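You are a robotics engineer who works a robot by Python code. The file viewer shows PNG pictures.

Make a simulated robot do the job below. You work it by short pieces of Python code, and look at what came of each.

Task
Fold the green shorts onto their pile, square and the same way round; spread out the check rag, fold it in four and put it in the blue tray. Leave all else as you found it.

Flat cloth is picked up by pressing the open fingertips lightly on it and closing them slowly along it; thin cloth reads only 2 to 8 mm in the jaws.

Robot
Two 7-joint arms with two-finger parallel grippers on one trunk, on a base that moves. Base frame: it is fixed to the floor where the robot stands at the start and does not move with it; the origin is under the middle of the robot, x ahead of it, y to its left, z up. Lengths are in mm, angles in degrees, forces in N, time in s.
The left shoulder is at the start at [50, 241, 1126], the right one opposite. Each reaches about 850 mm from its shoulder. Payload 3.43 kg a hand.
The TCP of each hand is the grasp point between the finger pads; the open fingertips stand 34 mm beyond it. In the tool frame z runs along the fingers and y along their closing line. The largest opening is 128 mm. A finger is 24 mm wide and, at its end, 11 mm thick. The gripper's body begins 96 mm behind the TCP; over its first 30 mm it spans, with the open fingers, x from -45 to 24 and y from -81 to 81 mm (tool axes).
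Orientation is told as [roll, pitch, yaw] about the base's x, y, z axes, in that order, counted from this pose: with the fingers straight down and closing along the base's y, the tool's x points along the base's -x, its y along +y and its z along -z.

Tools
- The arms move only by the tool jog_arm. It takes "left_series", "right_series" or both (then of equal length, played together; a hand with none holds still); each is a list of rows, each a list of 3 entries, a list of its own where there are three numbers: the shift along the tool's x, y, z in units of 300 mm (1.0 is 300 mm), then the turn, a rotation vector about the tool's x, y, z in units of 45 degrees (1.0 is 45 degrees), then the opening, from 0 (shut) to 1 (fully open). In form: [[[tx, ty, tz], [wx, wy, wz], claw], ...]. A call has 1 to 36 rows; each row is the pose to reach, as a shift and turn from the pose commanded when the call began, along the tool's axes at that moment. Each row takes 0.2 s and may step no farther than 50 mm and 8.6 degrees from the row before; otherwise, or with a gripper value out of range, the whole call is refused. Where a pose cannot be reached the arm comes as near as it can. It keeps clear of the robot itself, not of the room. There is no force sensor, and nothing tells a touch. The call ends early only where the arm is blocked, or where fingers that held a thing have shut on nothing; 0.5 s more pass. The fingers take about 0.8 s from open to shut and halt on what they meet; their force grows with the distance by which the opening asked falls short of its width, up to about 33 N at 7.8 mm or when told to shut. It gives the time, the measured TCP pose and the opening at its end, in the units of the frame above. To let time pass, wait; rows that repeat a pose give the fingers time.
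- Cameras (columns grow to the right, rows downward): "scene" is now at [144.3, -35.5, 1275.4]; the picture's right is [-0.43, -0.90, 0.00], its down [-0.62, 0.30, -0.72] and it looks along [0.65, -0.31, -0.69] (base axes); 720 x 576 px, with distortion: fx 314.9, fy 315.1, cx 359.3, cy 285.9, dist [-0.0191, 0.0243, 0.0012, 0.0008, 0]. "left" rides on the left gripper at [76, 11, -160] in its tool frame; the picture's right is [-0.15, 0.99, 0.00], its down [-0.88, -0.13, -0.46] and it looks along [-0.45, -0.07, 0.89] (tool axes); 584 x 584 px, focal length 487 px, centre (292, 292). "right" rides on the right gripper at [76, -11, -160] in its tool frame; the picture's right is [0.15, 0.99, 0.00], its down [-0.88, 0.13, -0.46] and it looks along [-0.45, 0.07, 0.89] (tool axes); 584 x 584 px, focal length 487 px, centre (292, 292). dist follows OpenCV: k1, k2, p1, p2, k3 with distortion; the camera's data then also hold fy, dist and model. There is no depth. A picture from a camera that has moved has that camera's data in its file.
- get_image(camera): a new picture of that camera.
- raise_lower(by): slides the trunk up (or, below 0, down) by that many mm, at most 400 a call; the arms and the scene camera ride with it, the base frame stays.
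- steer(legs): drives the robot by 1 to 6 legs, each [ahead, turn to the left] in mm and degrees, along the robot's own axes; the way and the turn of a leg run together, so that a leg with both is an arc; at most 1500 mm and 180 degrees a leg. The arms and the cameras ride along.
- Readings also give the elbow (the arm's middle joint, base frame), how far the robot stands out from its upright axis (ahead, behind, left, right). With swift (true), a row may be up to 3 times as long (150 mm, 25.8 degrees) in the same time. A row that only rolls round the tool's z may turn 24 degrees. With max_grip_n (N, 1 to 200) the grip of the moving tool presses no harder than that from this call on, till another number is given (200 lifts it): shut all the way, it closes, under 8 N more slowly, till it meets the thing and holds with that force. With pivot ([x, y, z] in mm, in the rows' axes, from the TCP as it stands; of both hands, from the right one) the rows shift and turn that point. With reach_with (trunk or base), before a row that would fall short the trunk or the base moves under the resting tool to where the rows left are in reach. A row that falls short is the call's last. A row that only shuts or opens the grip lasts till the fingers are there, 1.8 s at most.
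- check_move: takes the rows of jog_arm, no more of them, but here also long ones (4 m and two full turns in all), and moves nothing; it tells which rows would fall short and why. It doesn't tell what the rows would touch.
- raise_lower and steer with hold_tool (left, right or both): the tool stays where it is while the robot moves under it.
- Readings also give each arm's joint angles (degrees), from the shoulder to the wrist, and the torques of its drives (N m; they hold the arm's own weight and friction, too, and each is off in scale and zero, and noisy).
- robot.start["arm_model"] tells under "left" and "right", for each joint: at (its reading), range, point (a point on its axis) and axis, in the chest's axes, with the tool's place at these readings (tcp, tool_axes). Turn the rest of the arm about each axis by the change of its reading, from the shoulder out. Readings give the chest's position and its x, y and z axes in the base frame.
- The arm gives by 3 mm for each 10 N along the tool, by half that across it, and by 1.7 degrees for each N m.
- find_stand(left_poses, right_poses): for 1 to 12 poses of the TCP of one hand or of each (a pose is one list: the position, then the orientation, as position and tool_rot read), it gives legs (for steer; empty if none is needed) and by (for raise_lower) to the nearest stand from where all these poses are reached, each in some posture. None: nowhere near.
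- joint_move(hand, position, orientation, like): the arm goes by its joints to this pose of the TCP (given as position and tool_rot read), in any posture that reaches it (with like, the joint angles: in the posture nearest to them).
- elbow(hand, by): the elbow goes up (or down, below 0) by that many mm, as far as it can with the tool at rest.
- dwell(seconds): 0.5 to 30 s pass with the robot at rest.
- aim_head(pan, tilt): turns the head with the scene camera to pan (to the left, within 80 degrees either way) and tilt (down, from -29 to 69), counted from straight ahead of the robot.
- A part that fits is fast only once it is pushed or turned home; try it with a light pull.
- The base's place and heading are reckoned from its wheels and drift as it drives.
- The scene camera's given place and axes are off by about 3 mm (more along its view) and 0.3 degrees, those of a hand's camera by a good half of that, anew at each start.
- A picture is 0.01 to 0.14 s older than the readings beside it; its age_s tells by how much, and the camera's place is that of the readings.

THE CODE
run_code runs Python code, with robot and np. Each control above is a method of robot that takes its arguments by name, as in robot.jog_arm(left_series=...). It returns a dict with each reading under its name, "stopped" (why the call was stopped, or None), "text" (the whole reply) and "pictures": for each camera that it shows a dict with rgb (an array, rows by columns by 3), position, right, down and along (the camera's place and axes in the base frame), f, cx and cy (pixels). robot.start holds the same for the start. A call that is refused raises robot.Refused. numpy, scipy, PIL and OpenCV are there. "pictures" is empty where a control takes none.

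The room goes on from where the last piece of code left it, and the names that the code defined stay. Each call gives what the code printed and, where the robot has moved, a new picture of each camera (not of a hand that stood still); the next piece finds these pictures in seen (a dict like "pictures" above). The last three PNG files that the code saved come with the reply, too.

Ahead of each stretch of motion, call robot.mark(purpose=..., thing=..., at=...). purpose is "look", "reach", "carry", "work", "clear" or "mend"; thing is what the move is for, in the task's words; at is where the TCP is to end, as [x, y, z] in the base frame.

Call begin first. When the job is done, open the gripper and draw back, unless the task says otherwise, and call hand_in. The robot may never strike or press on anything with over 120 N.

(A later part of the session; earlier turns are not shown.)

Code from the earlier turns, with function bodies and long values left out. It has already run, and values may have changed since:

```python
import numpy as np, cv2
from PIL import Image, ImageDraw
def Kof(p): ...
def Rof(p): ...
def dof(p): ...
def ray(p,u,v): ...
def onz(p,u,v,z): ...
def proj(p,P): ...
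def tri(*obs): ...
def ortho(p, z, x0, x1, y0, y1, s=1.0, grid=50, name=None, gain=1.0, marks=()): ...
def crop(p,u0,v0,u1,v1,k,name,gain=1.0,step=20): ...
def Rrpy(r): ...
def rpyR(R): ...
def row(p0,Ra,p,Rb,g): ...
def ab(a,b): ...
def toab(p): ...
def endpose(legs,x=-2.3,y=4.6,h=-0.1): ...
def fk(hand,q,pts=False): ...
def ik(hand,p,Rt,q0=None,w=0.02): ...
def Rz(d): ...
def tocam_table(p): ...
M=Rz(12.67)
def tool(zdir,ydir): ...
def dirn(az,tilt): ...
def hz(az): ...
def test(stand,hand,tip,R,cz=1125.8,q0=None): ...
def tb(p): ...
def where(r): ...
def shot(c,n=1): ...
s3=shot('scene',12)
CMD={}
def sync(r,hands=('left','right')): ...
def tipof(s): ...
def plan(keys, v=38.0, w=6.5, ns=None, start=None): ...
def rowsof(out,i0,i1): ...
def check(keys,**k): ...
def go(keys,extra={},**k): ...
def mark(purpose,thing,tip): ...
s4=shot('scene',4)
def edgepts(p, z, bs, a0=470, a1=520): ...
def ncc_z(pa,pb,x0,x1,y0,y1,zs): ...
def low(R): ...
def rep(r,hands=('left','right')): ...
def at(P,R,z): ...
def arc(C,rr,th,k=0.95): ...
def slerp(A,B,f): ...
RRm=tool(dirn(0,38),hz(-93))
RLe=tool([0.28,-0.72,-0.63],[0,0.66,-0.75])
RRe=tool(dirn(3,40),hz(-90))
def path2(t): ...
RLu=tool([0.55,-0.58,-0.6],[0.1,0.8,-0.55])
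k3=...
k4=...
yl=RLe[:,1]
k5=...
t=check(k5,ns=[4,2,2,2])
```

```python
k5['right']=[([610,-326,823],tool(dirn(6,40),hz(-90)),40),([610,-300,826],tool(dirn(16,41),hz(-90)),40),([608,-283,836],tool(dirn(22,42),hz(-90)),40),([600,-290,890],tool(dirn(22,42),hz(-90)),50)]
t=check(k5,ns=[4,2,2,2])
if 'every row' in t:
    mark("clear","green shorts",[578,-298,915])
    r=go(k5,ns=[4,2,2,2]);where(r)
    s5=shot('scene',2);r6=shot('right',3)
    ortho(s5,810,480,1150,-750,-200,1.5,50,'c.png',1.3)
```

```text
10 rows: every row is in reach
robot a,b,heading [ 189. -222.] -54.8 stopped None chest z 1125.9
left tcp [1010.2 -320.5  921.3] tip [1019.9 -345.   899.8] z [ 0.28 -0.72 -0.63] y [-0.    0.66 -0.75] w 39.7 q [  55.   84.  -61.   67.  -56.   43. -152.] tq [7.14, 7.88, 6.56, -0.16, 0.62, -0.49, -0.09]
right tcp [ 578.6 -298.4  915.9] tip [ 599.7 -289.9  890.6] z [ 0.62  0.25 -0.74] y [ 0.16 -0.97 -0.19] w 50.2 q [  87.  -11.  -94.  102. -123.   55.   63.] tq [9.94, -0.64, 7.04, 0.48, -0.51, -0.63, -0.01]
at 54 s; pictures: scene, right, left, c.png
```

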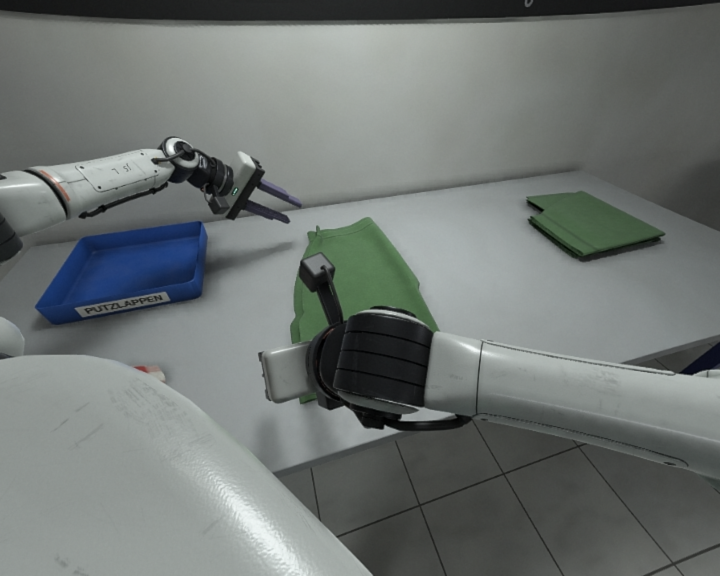

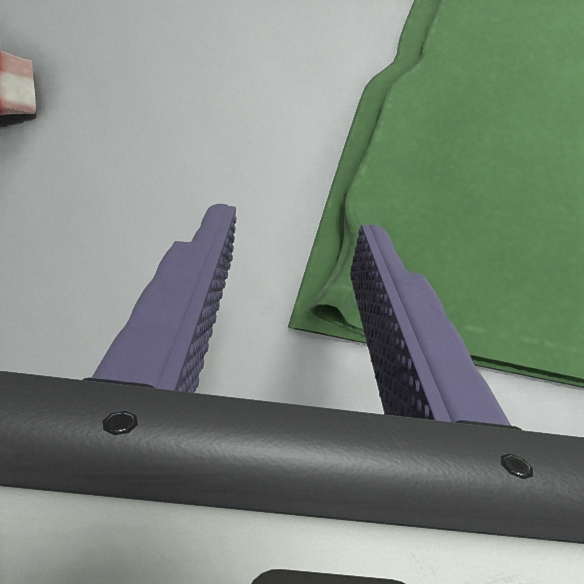

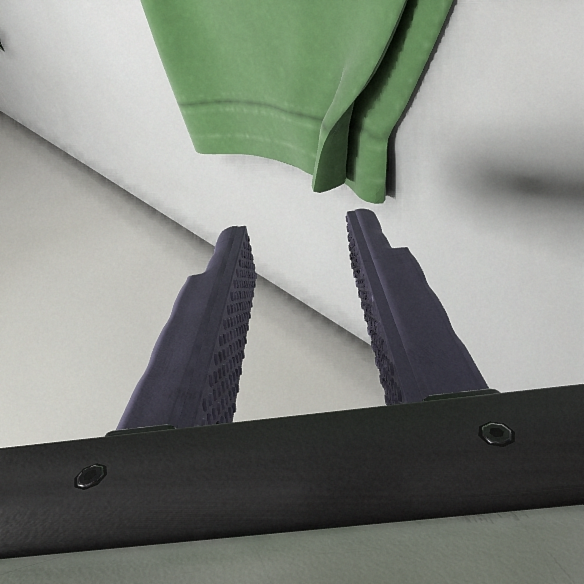

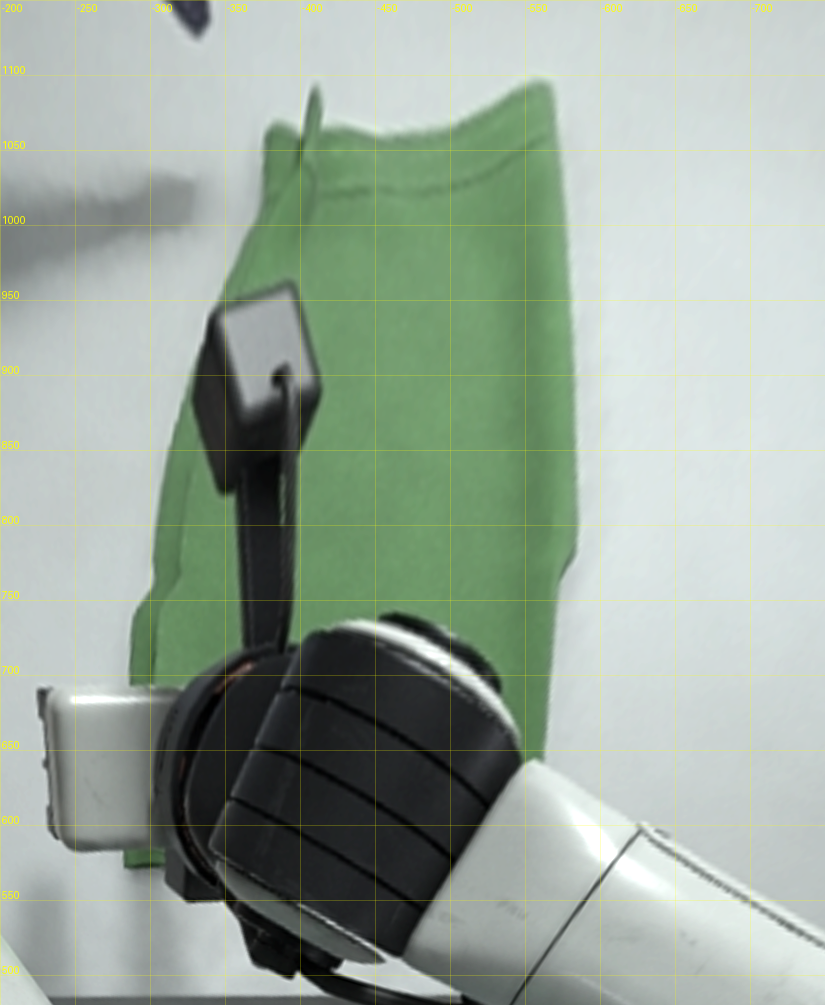

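```python
def rob(r):
    x,y,h=r['robot x, y, heading'];t=M@np.array([x,y,0]);return np.array([t[0],t[1],h+12.67])
def r2t(S,p): return Rz(S[2])@np.array([p[0],p[1],0.])+np.array([S[0],S[1],p[2]])
S=rob(r);D=152;ride=D*hz(S[2]);S3=(S[0]+ride[0],S[1]+ride[1],S[2]);print(S3)
RW=tool(dirn(-86.5,6),hz(183.5))
WP=np.array([1040,-472,802.])
q=test(S3,'left',WP,RW,q0=[88,60,-95,50,-95,80,-50])
for tip,R in (([900,-480,1000],RW),([780,-488,1050],tool(dirn(0,10),hz(183.5))),([650,-496,940],tool(dirn(20,18),hz(183.5))),([545,-502,825],tool(dirn(30,22),hz(183.5)))):
    q=test(S3,'left',tip,R,q0=q)
RRp=tool([0,0,-1],hz(S[2]+0))
k6={'left':[([985,-338,915],slerp(RLe,RW,.5),55),(WP+[0,0,85]-ride,RW,66)],
    'right':[(r2t(S,[420,30,940]),slerp(CMD['right'][1],RRp,.6),60),(r2t(S,[430,-270,960]),RRp,70)]}
t=check(k6)
```

```text
(np.float64(276.64423120591977), np.float64(-345.77152186757064), np.float64(-54.83))
left tcp [ 540.  553. -290.] err 0.0 0.0 q [ 84.  58. -91.  48. -84.  79. -42.] elb [229. 494. -20.] wr [519. 566. -55.]
left tcp [466. 434. -92.] err 0.0 0.0 q [104.  69. -83.  88. -84. 105. -11.] elb [175. 524.  35.] wr [445. 447. 143.]
left tcp [403. 325. -42.] err 0.0 0.0 q [120.  61. -90. 110. -77. 112.  17.] elb [195. 503.  83.] wr [379. 291. 190.]
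left tcp [ 335.  209. -153.] err 0.0 0.0 q [111.  42. -96. 130. -79. 103.  53.] elb [277. 436.  85.] wr [316. 138.  71.]
left tcp [ 281.  117. -269.] err 0.0 0.0 q [  96.   16. -105.  126.  -88.   97.   76.] elb [352. 309.  25.] wr [273.  29. -50.]
16 rows: every row is in reach
at 54 s; pictures: scene
```

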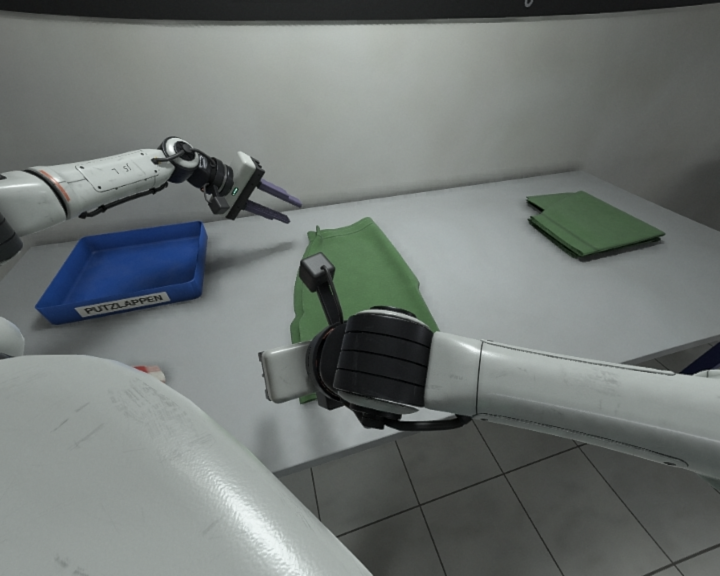

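```python
mark("reach","green shorts, waistband",WP+[0,0,119])
r=go(k6)
s6=shot('scene',4)
r=robot.steer(legs=[[D,0]]);where(r);sync(r)
s7=shot('scene',4);l7=shot('left',4)
ortho(s6,810,480,1150,-750,-200,1.5,50,'a.png',1.3);ortho(s7,810,480,1150,-750,-200,1.5,50,'b.png',1.3);ortho(l7,810,900,1150,-650,-300,2.6,50,'c.png',1.2);
```

```text
robot a,b,heading [ 276. -347.] -55.1 stopped None chest z 1126.4
left tcp [1038.6 -469.4  920.9] tip [1038.8 -472.9  887.1] z [ 0.01 -0.1  -0.99] y [-1.   -0.06  0.  ] w 65.9 q [  82.   58.  -66.   50. -101.   96.  -41.] tq [11.68, 2.2, 4.4, 1.03, 0.12, -0.09, -0.04]
right tcp [ 301.8 -852.2  993.5] tip [ 301.8 -852.2  959.5] z [ 0. -0. -1.] y [ 0.58 -0.82  0.  ] w 70.4 q [104.  57. -89. 107. -78. 100. -39.] tq [11.17, -1.4, 6.37, -1.06, 0.1, -0.05, -0.01]
at 59 s; pictures: scene, right, left, a.png, b.png, c.png
```

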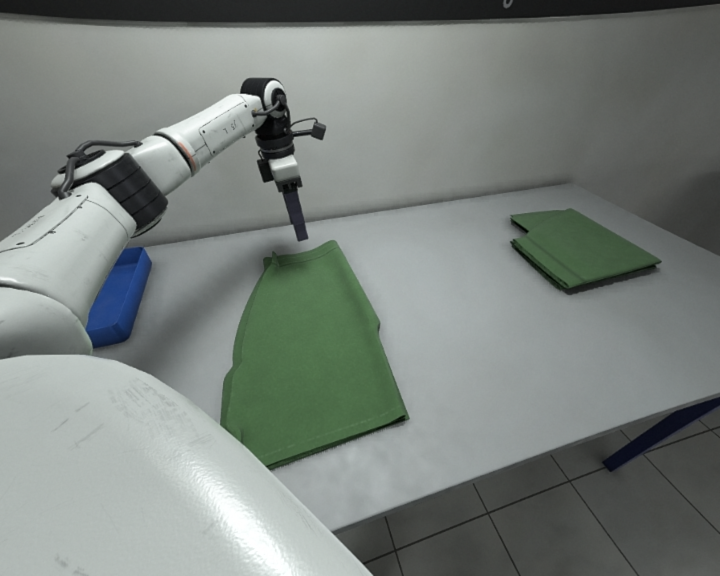

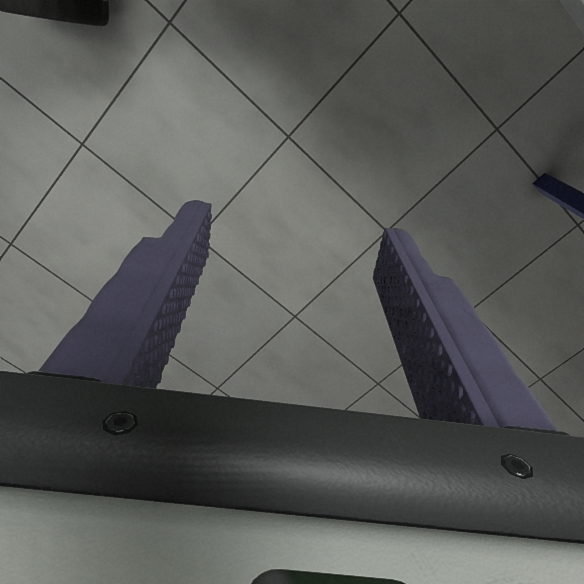

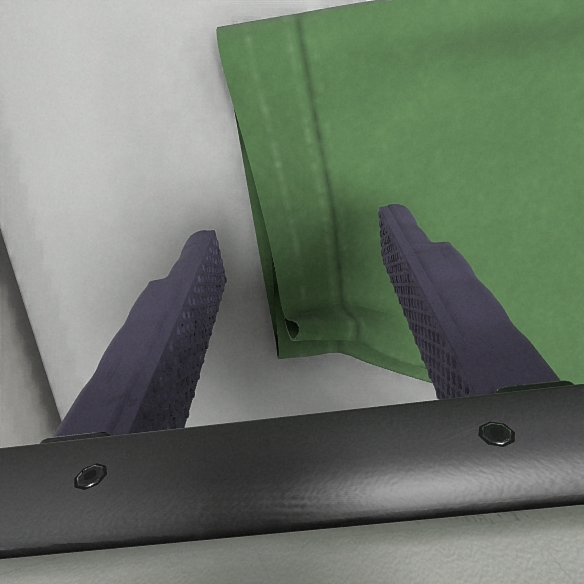

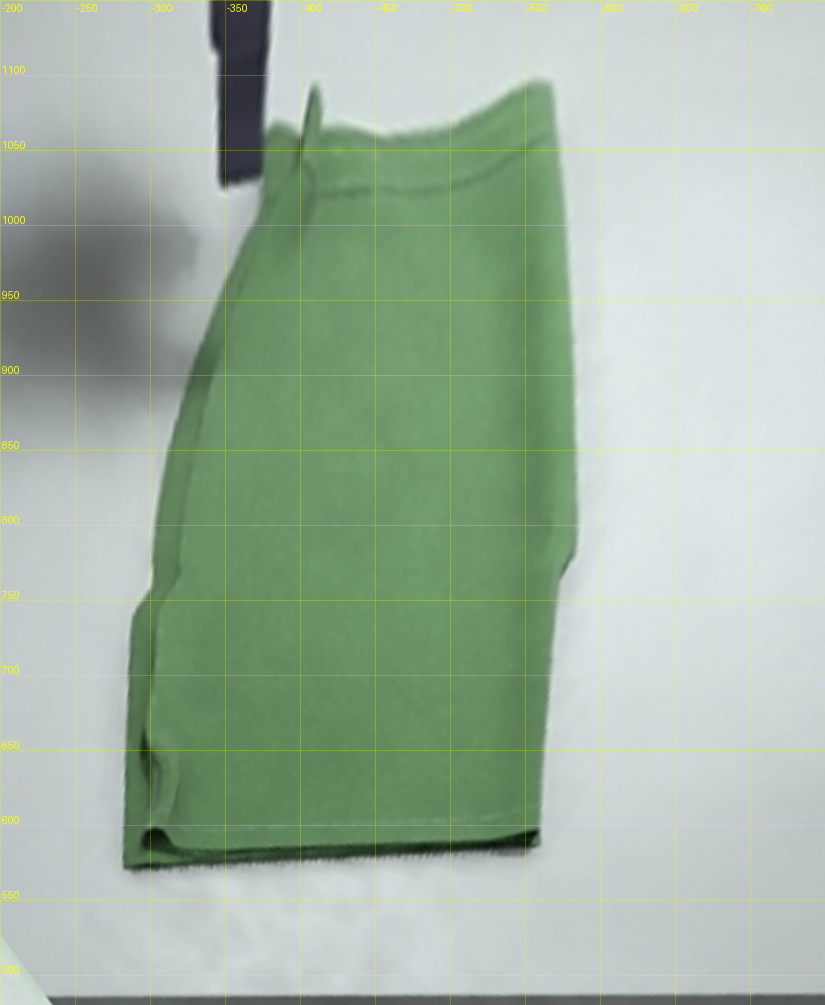

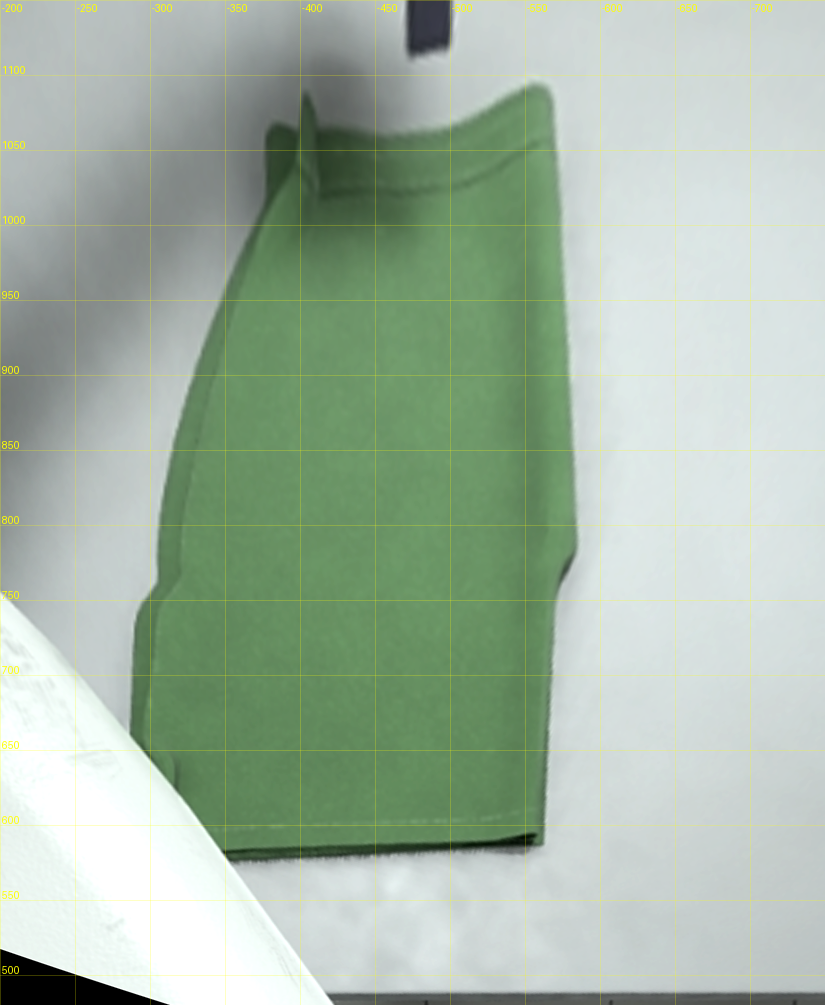

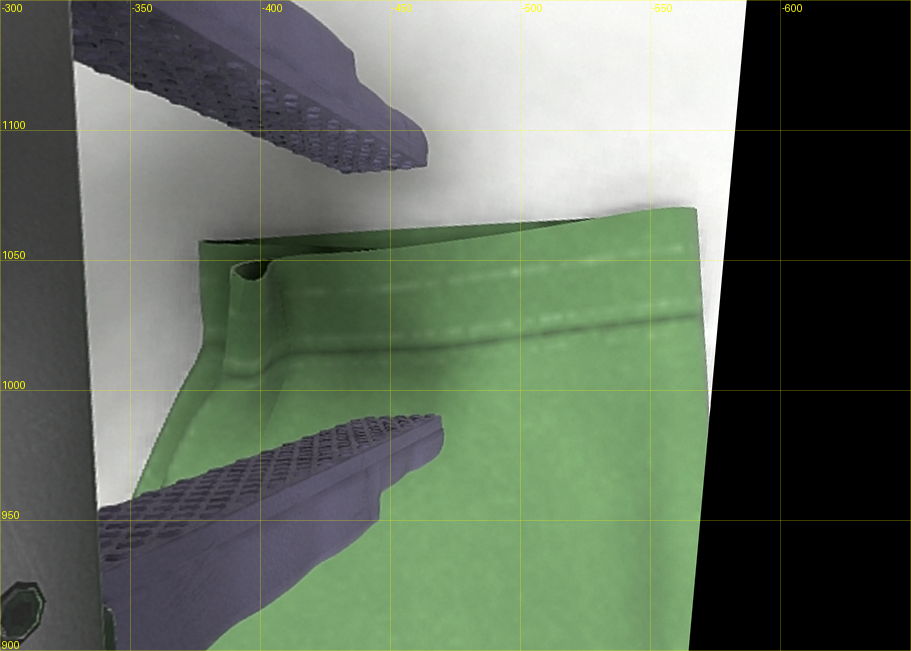

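```python
zz=dirn(-86.5,8)+np.tan(np.radians(4))*hz(183.5)
RW=tool(zz,hz(183.5));print(RW.round(3))
WP=np.array([1038,-470,804.])
k={'left':[(WP+[0,0,14],RW,66),(WP,RW,66)]}
t=check(k,ns=[4,2])
if 'every row' in t:
    mark("reach","green shorts, waistband",WP+[0,0,34])
    r=go(k,ns=[4,2]);rep(r,['left'])
print(toab(onz(seen['right'],108,22,0)[:2]), [ (Rz(-rob(r)[2])@(M@onz(seen['right'],108,22,z)-np.r_[rob(r)[:2],0])).round() for z in (50,150,250)])
```

```text
[[ 0.06  -0.996 -0.061]
 [-0.988 -0.051 -0.143]
 [ 0.139  0.069 -0.988]]
6 rows: every row is in reach
  left cmd low z 802.3 meas-cmd [ 0.1 -0.3  0.5] w 65.9 tq [11.24, 3.28, 3.88, 0.9, 0.25, -0.12, -0.1]
[ 123.24157873 -499.71368963] [array([  53., -212.,   50.]), array([  86., -210.,  150.]), array([ 119., -208.,  250.])]
at 61 s; pictures: scene, left
```

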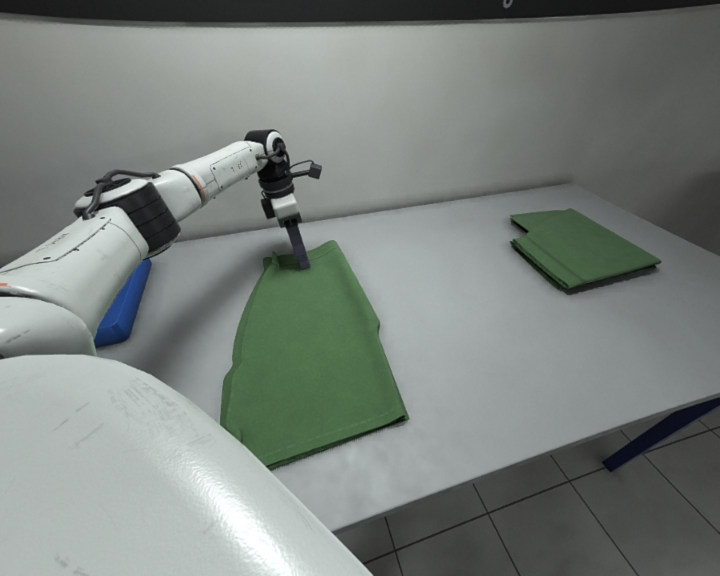

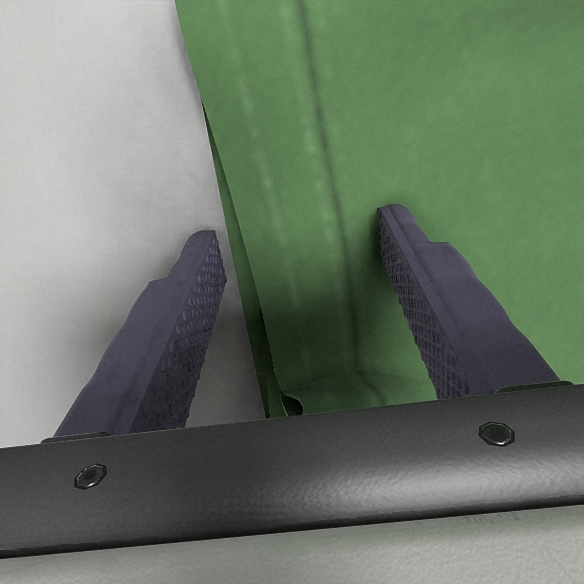

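```python
mark("reach","green shorts, pinch the waistband",WP+[-24,0,31])
r=go({'left':[(WP+[0,0,-2.8],RW,66)]},ns=[1]);rep(r,['left'])
r=go({'left':[(WP+[-26,-1.6,-4],RW,6),(None,None,0),(None,None,0)]},ns=[9,1,2]);rep(r,['left'])
if r['stopped']:
    r=go({'left':[(None,None,0),(None,None,0)]},ns=[1,2]);rep(r,['left'])
s5=shot('scene',4);crop(s5,220,200,420,350,6,'a.png',1.5,20)
```

```text
left cmd low z 799.5 meas-cmd [ 0.2 -0.4  3.2] w 65.9 tq [9.36, 2.71, 2.71, 0.81, 0.21, -0.14, -0.02]
  left cmd low z 798.3 meas-cmd [ 1.1 -1.1  5.2] w 10.6 tq [6.48, 2.5, 2.75, 0.53, 0.41, 0.19, -0.07]
at 64 s; pictures: scene, left, a.png
```

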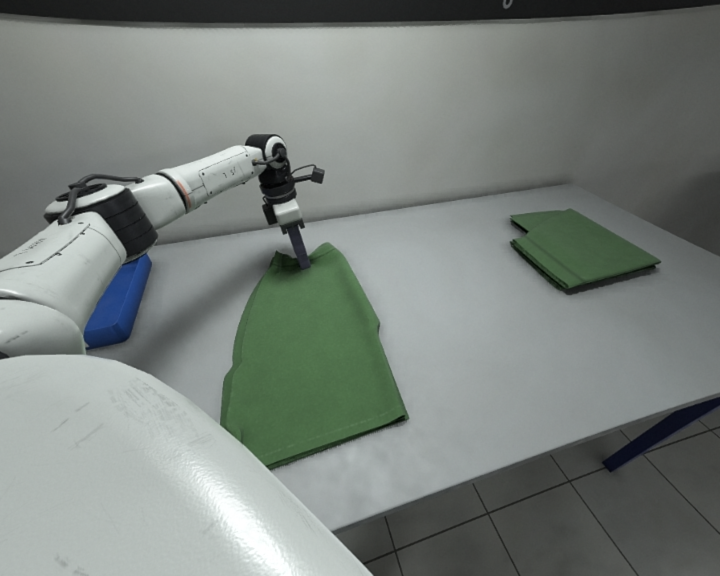

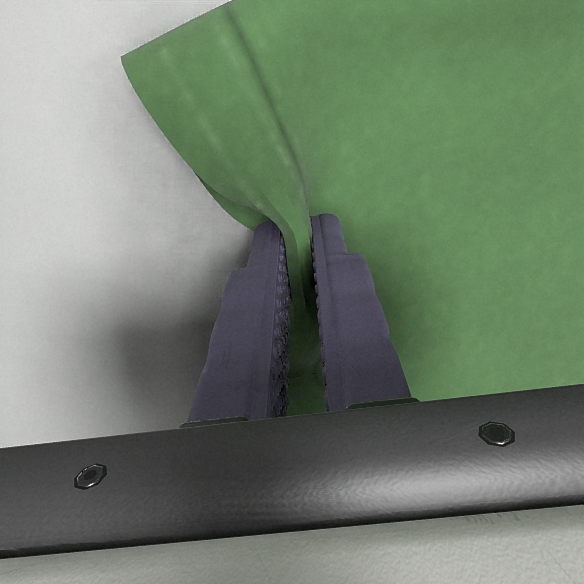

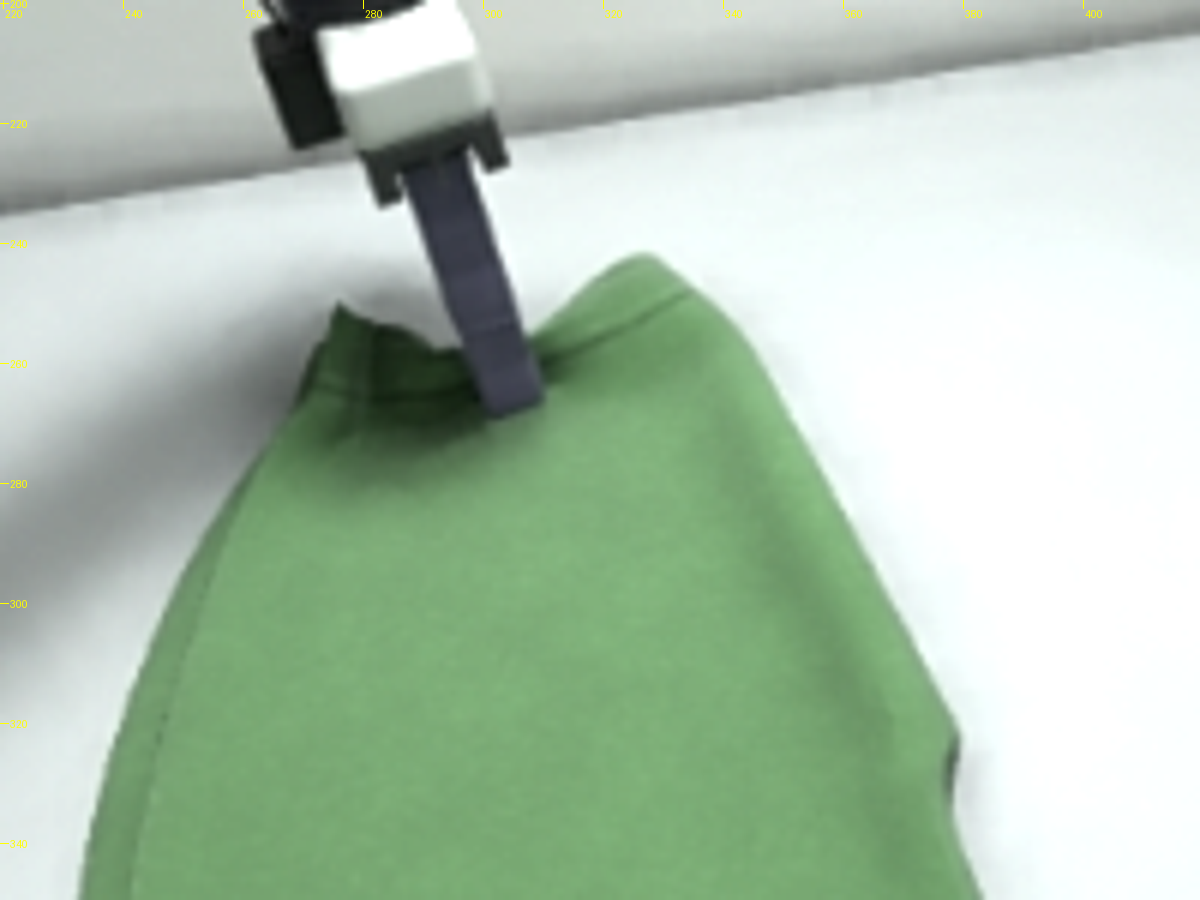

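```python
def fb(a): return -472-(1010-a)*0.061
RWa=tool(dirn(0,14),hz(183.5));RWe=tool(dirn(22,26),hz(183.5))
up=[([1005,fb(1005),825],RW,0),([950,fb(950),885],slerp(RW,RWa,.35),0),([870,fb(870),960],slerp(RW,RWa,.7),0),([790,fb(790),1015],RWa,0)]
dn=[([700,fb(700),962],slerp(RWa,RWe,.4),0),([620,fb(620),888],slerp(RWa,RWe,.8),0),([558,fb(558),826],RWe,0)]
t=check({'left':up+dn},v=28)
if 'every row' in t:
    mark("work","green shorts, fold the waist over the legs",[558,-500,858])
    r=go({'left':up},v=28);where(r)
    s5=shot('scene',2);Image.fromarray(s5['rgb']).resize((1440,1152),Image.LANCZOS).save('a.png')
```

```text
23 rows: every row is in reach
robot a,b,heading [ 277. -348.] -55.1 stopped None chest z 1125.9
left tcp [ 782.  -485.5 1048.3] tip [ 790.2 -485.4 1015.3] z [ 0.24  0.   -0.97] y [-0.97 -0.07 -0.24] w 10.6 q [104.  63. -77. 116. -86. 114.  20.] tq [8.31, -0.91, 5.82, -1.73, -0.27, 0.06, -0.03]
right tcp [ 302.1 -852.4  993.9] tip [ 302.2 -852.4  959.9] z [ 0. -0. -1.] y [ 0.58 -0.82  0.  ] w 70.4 q [104.  57. -89. 107. -78. 100. -39.] tq [11.09, -1.59, 6.19, -1.0, 0.06, -0.08, -0.01]
at 67 s; pictures: scene, left, a.png
```

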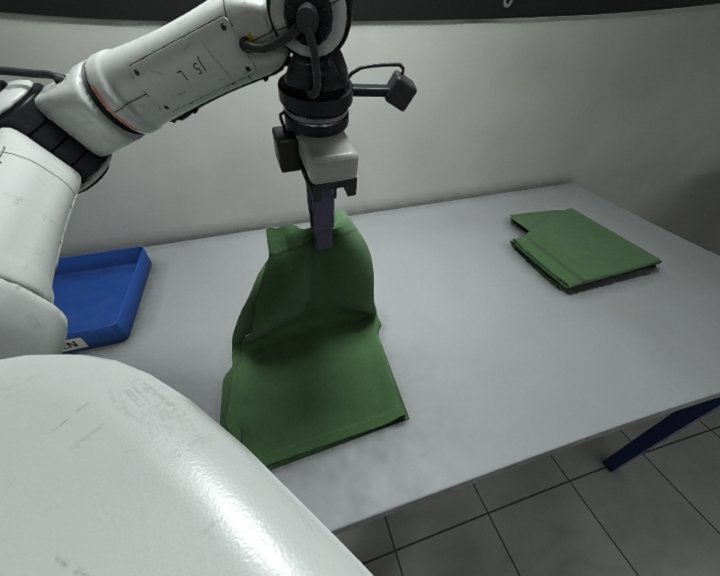

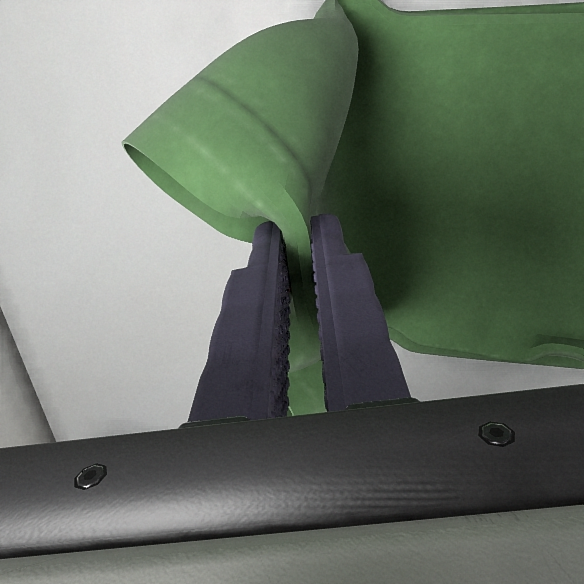

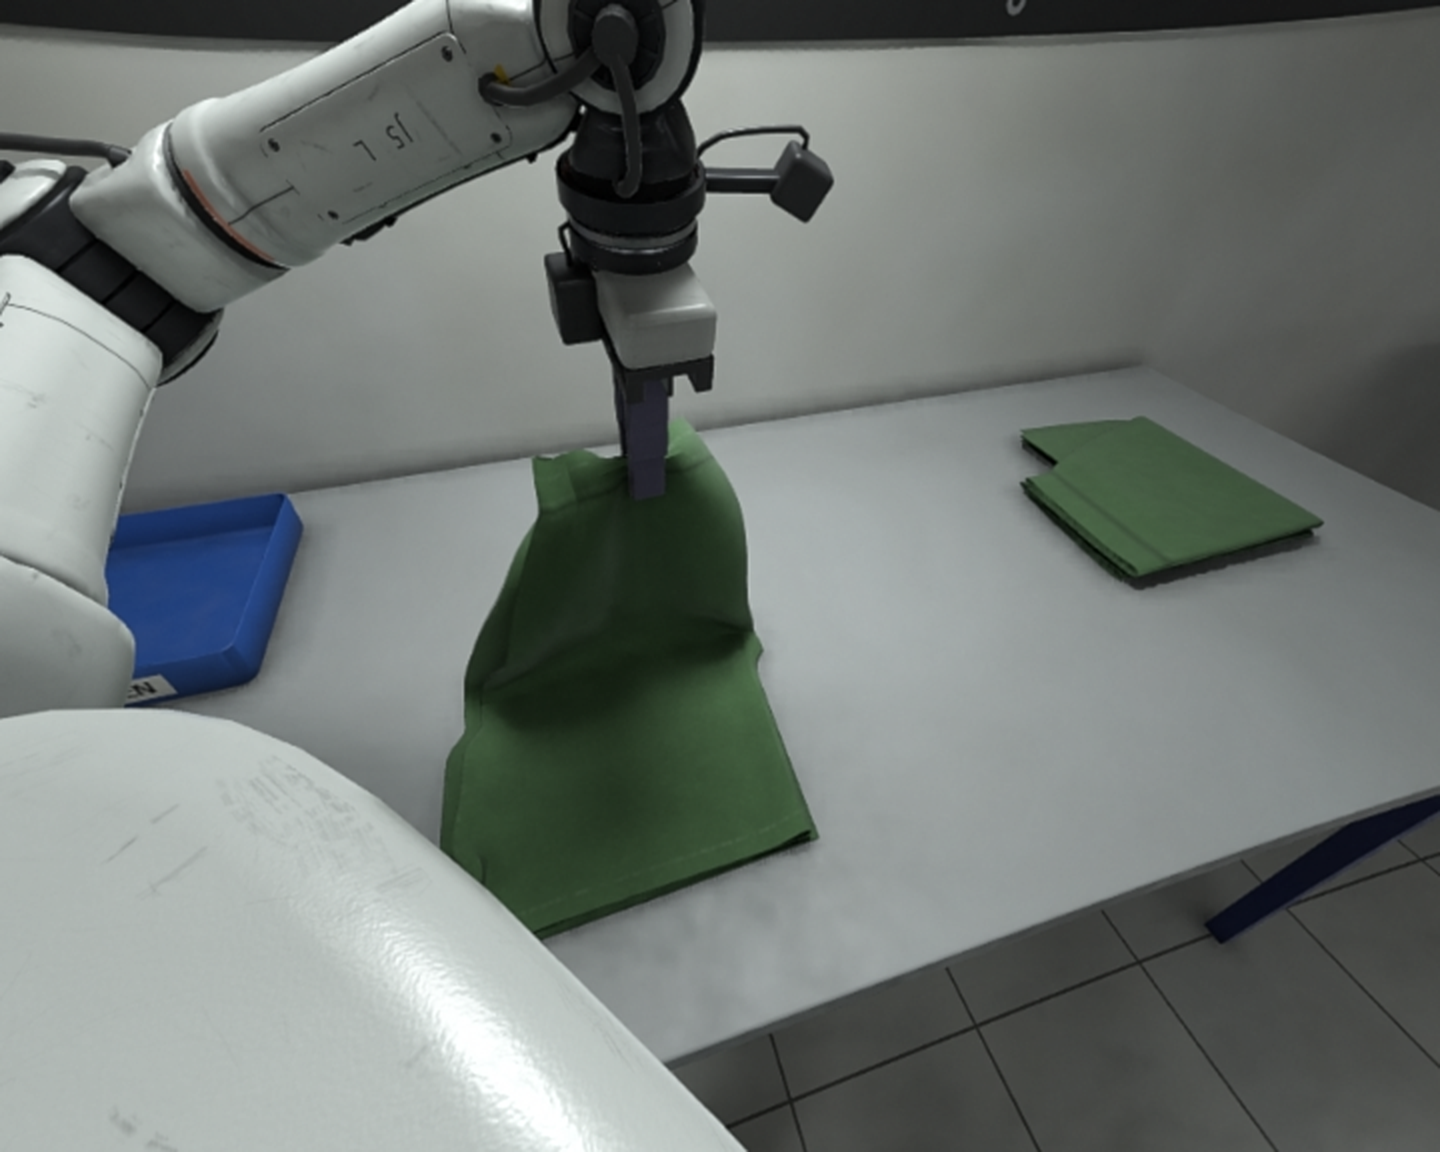

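```python
for az,ti in((18,42),(25,40),(25,34),(22,26)):
    RWe=tool(dirn(az,ti),hz(183.5));RWb=tool(dirn(10,38),hz(183.5))
    dn=[([700,fb(700),962],RWb,0),([620,fb(620),888],slerp(RWb,RWe,.6),0),([558,fb(558),826],RWe,0)]
    t=check({'left':dn},v=28)
    if 'every row' in t: break
print(az,ti)
if 'every row' in t:
    r=go({'left':dn},v=28);where(r)
    s5=shot('scene',2);l5=shot('left',2);ortho(l5,815,450,800,-650,-250,2.4,50,'c.png',1.2);
```

```text
12 rows: every row is in reach
18 42
robot a,b,heading [ 277. -348.] -55.1 stopped None chest z 1125.4
left tcp [ 536.1 -506.9  851.4] tip [ 557.9 -499.8  826.3] z [ 0.64  0.21 -0.74] y [-0.77  0.1  -0.64] w 10.6 q [ 104.   -6. -119.  118.  -82.   98.   83.] tq [9.24, 2.23, 4.37, -0.09, 0.07, 0.62, -0.04]
right tcp [ 302.  -852.4  993.8] tip [ 302.1 -852.4  959.8] z [ 0. -0. -1.] y [ 0.58 -0.82  0.  ] w 70.4 q [104.  57. -89. 107. -78. 100. -39.] tq [10.59, -1.15, 6.25, -0.92, 0.09, -0.14, -0.02]
at 71 s; pictures: scene, left, c.png
```

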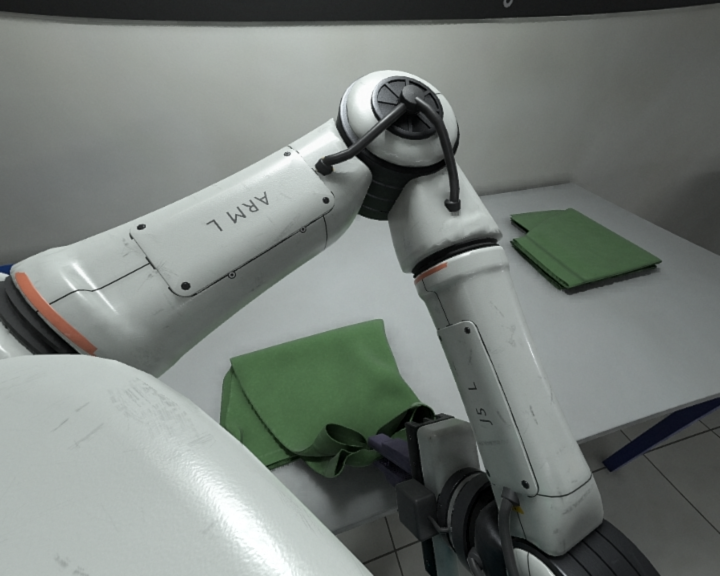

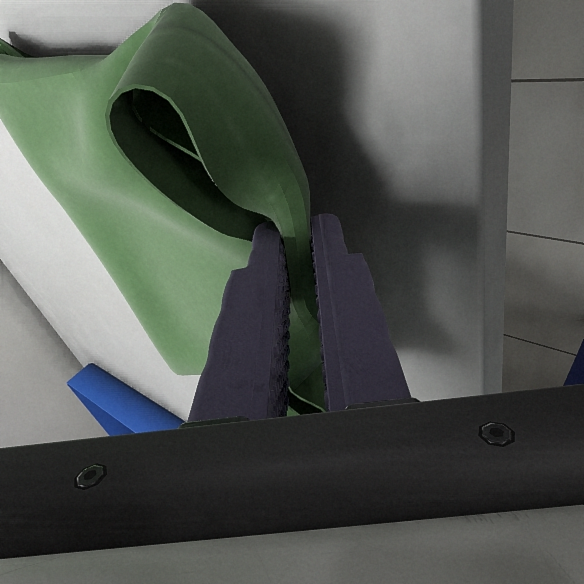

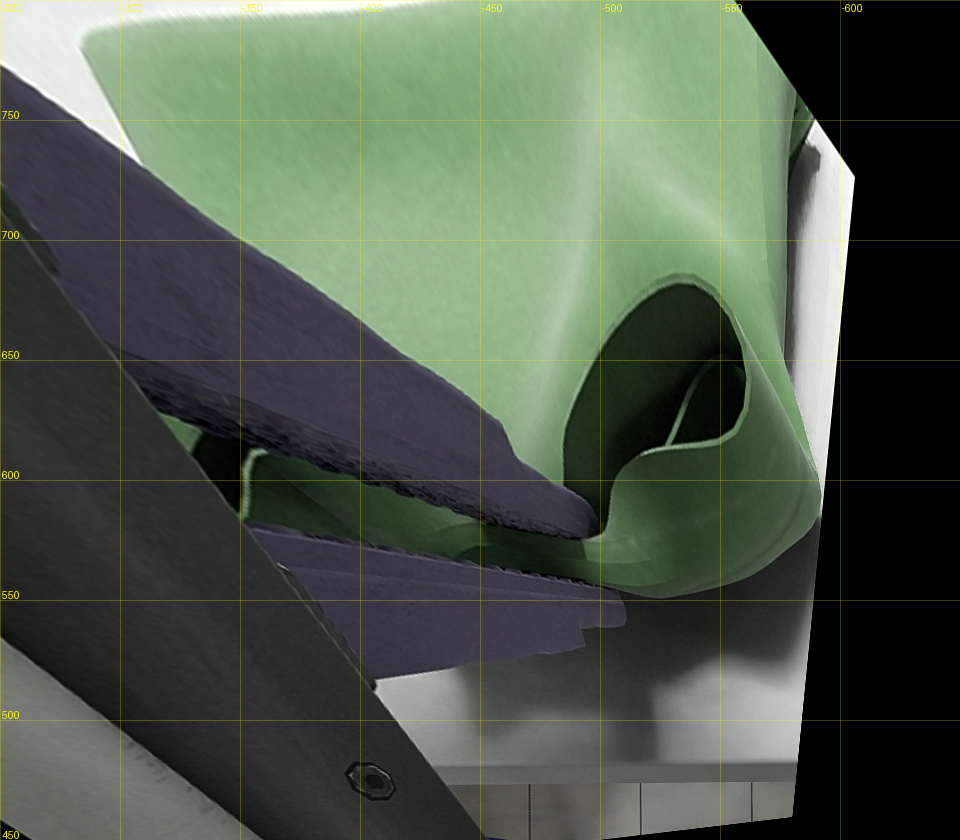

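```python
k={'left':[([552,-500,833],tool(dirn(20,38),hz(183.5)),38),([520,-500,829],tool(dirn(32,29),hz(183.5)),38),([492,-502,828],tool(dirn(45,24),hz(183.5)),38),([490,-502,900],tool(dirn(45,20),hz(183.5)),45)]}
t=check(k,ns=[4,3,2,2])
if 'every row' in t:
    mark("clear","green shorts",[482,-510,932])
    r=go(k,ns=[4,3,2,2]);where(r)
    s5=shot('scene',2);l5=shot('left',2);ortho(l5,815,450,800,-650,-250,2.4,50,'c.png',1.2);crop(s5,200,290,480,520,4,'a.png',1.4)
```

```text
12 rows: every row is in reach
robot a,b,heading [ 277. -348.] -55.1 stopped None chest z 1125.4
left tcp [ 481.6 -510.5  932.6] tip [ 489.7 -502.3  900.6] z [ 0.24  0.24 -0.94] y [-0.97  0.   -0.25] w 45.1 q [109.  10. -98. 122. -67.  94.  75.] tq [8.7, 1.18, 4.97, -2.14, 0.18, 0.41, -0.03]
right tcp [ 301.7 -852.5  993.7] tip [ 301.8 -852.5  959.7] z [ 0. -0. -1.] y [ 0.58 -0.82  0.  ] w 70.4 q [104.  57. -89. 107. -78. 100. -39.] tq [11.29, -1.97, 6.3, -0.92, 0.05, -0.04, 0.0]
at 75 s; pictures: scene, left, c.png, a.png
```

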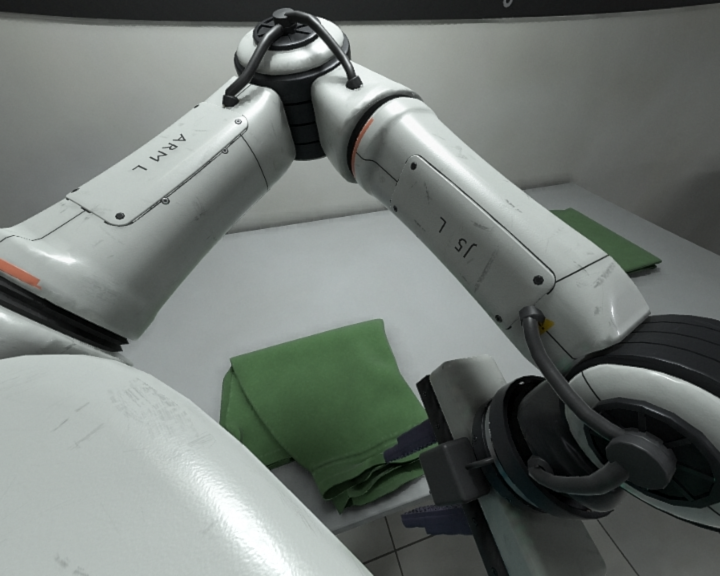

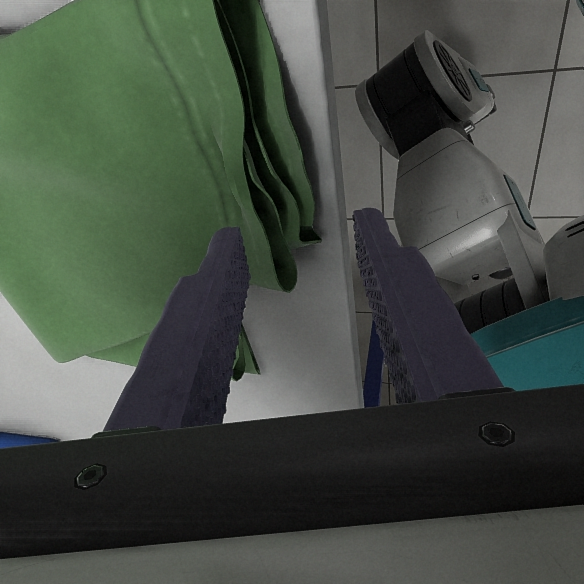

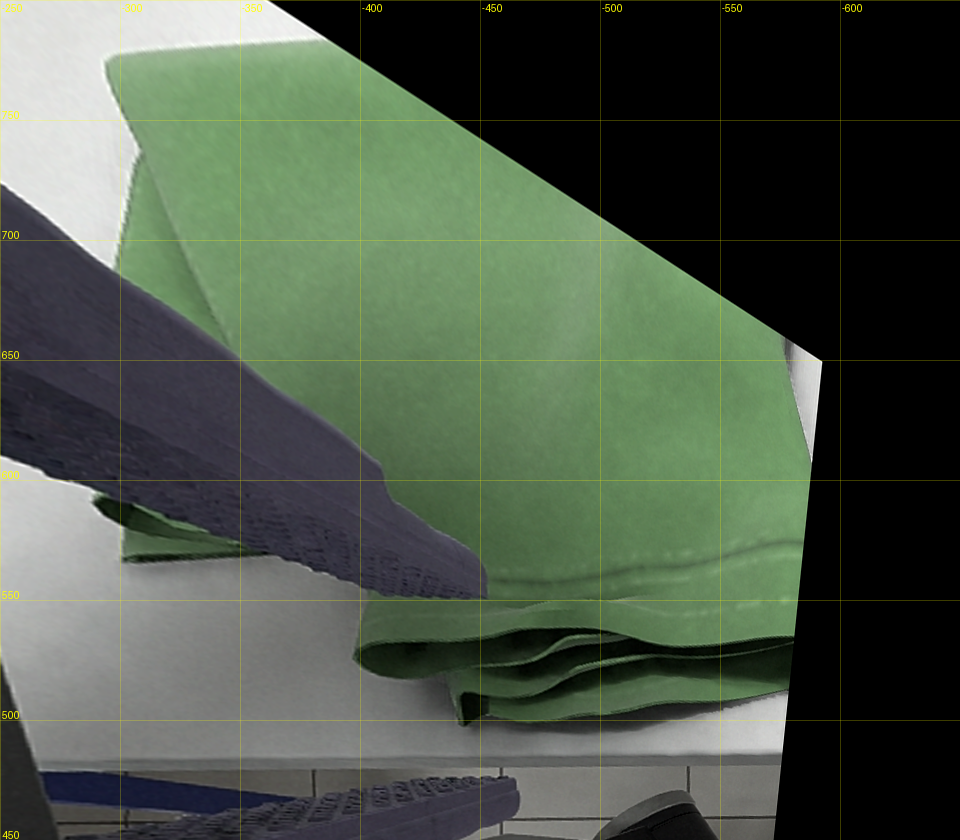

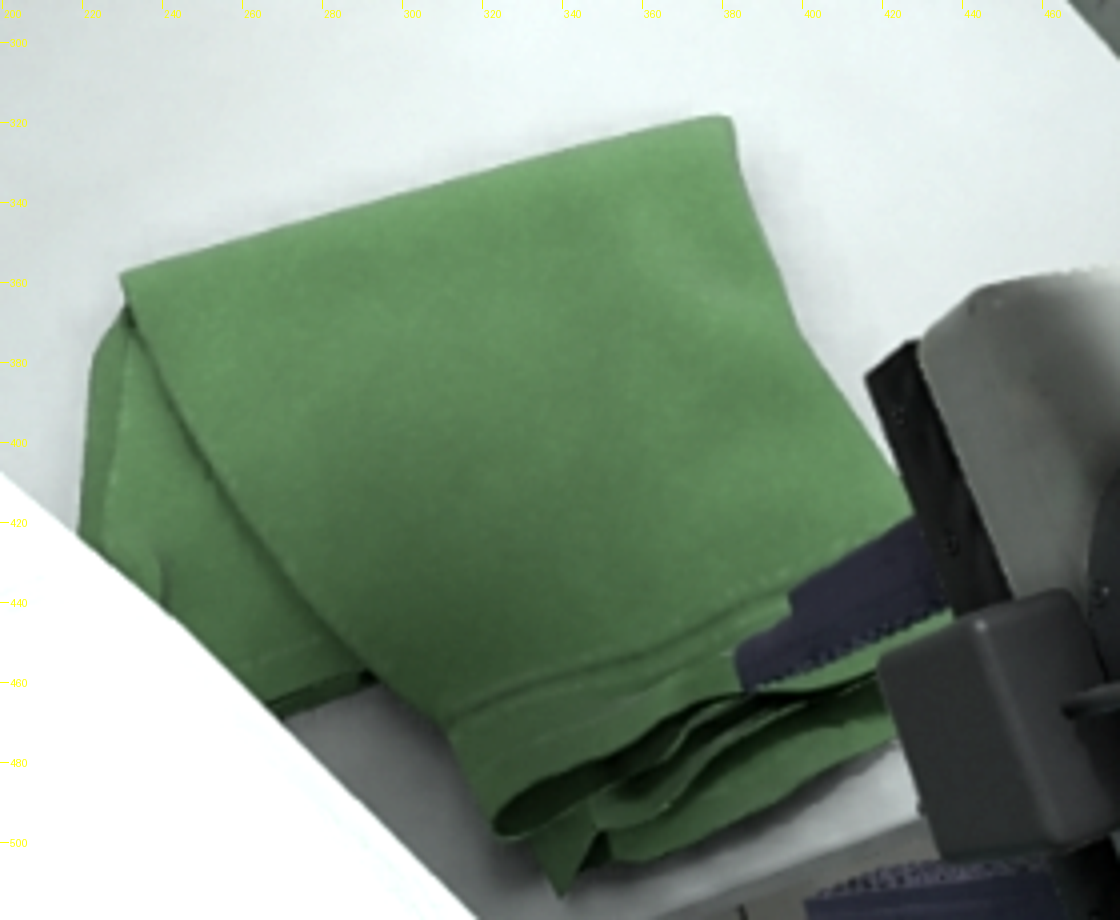

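```python
s8=shot('scene',6)
ortho(s8,815,460,860,-680,-230,2.4,50,'a.png',1.3)
for nm,(a,b) in {'waist near':((s3,447,269.5),(s7,568.5,286.5)),'waist far':((s3,396,230.5),(s7,511.5,241.5)),'hem far':((s3,393,207),(s7,511,216.5)),'fold far':((s3,445.5,193.5),(s7,571,209)),'fold near':((s4,517,232),(s7,661,261))}.items():
    print(nm,tri(a,b),onz(*b,820).round())
ortho(s7,820,700,1150,-1400,-950,2.2,50,'b.png',1.4)
crop(s7,500,195,675,305,8,'c.png',1.5,10)
```

```text
waist near (array([ 727.48096498, -966.23183169,  854.39420149]), [1.4525388699801989, 1.4525388699798947]) [  752. -1009.   820.]
waist far (array([ 911.82888003, -971.8318    ,  847.39739577]), [5.211661048963108, 5.211661048963173]) [  936. -1000.   820.]
hem far (array([  977.0558002 , -1008.96390496,   873.89914794]), [4.2492155614616935, 4.249215561461154]) [ 1046. -1080.   820.]
fold far (array([  958.59167943, -1179.38865854,   877.09470755]), [3.138060897356861, 3.138060897356913]) [ 1032. -1280.   820.]
fold near (array([  715.72341131, -1167.94262995,   884.69508561]), [2.869187317636705, 2.869187317636844]) [  764. -1285.   820.]
at 75 s; pictures: a.png, b.png, c.png
```

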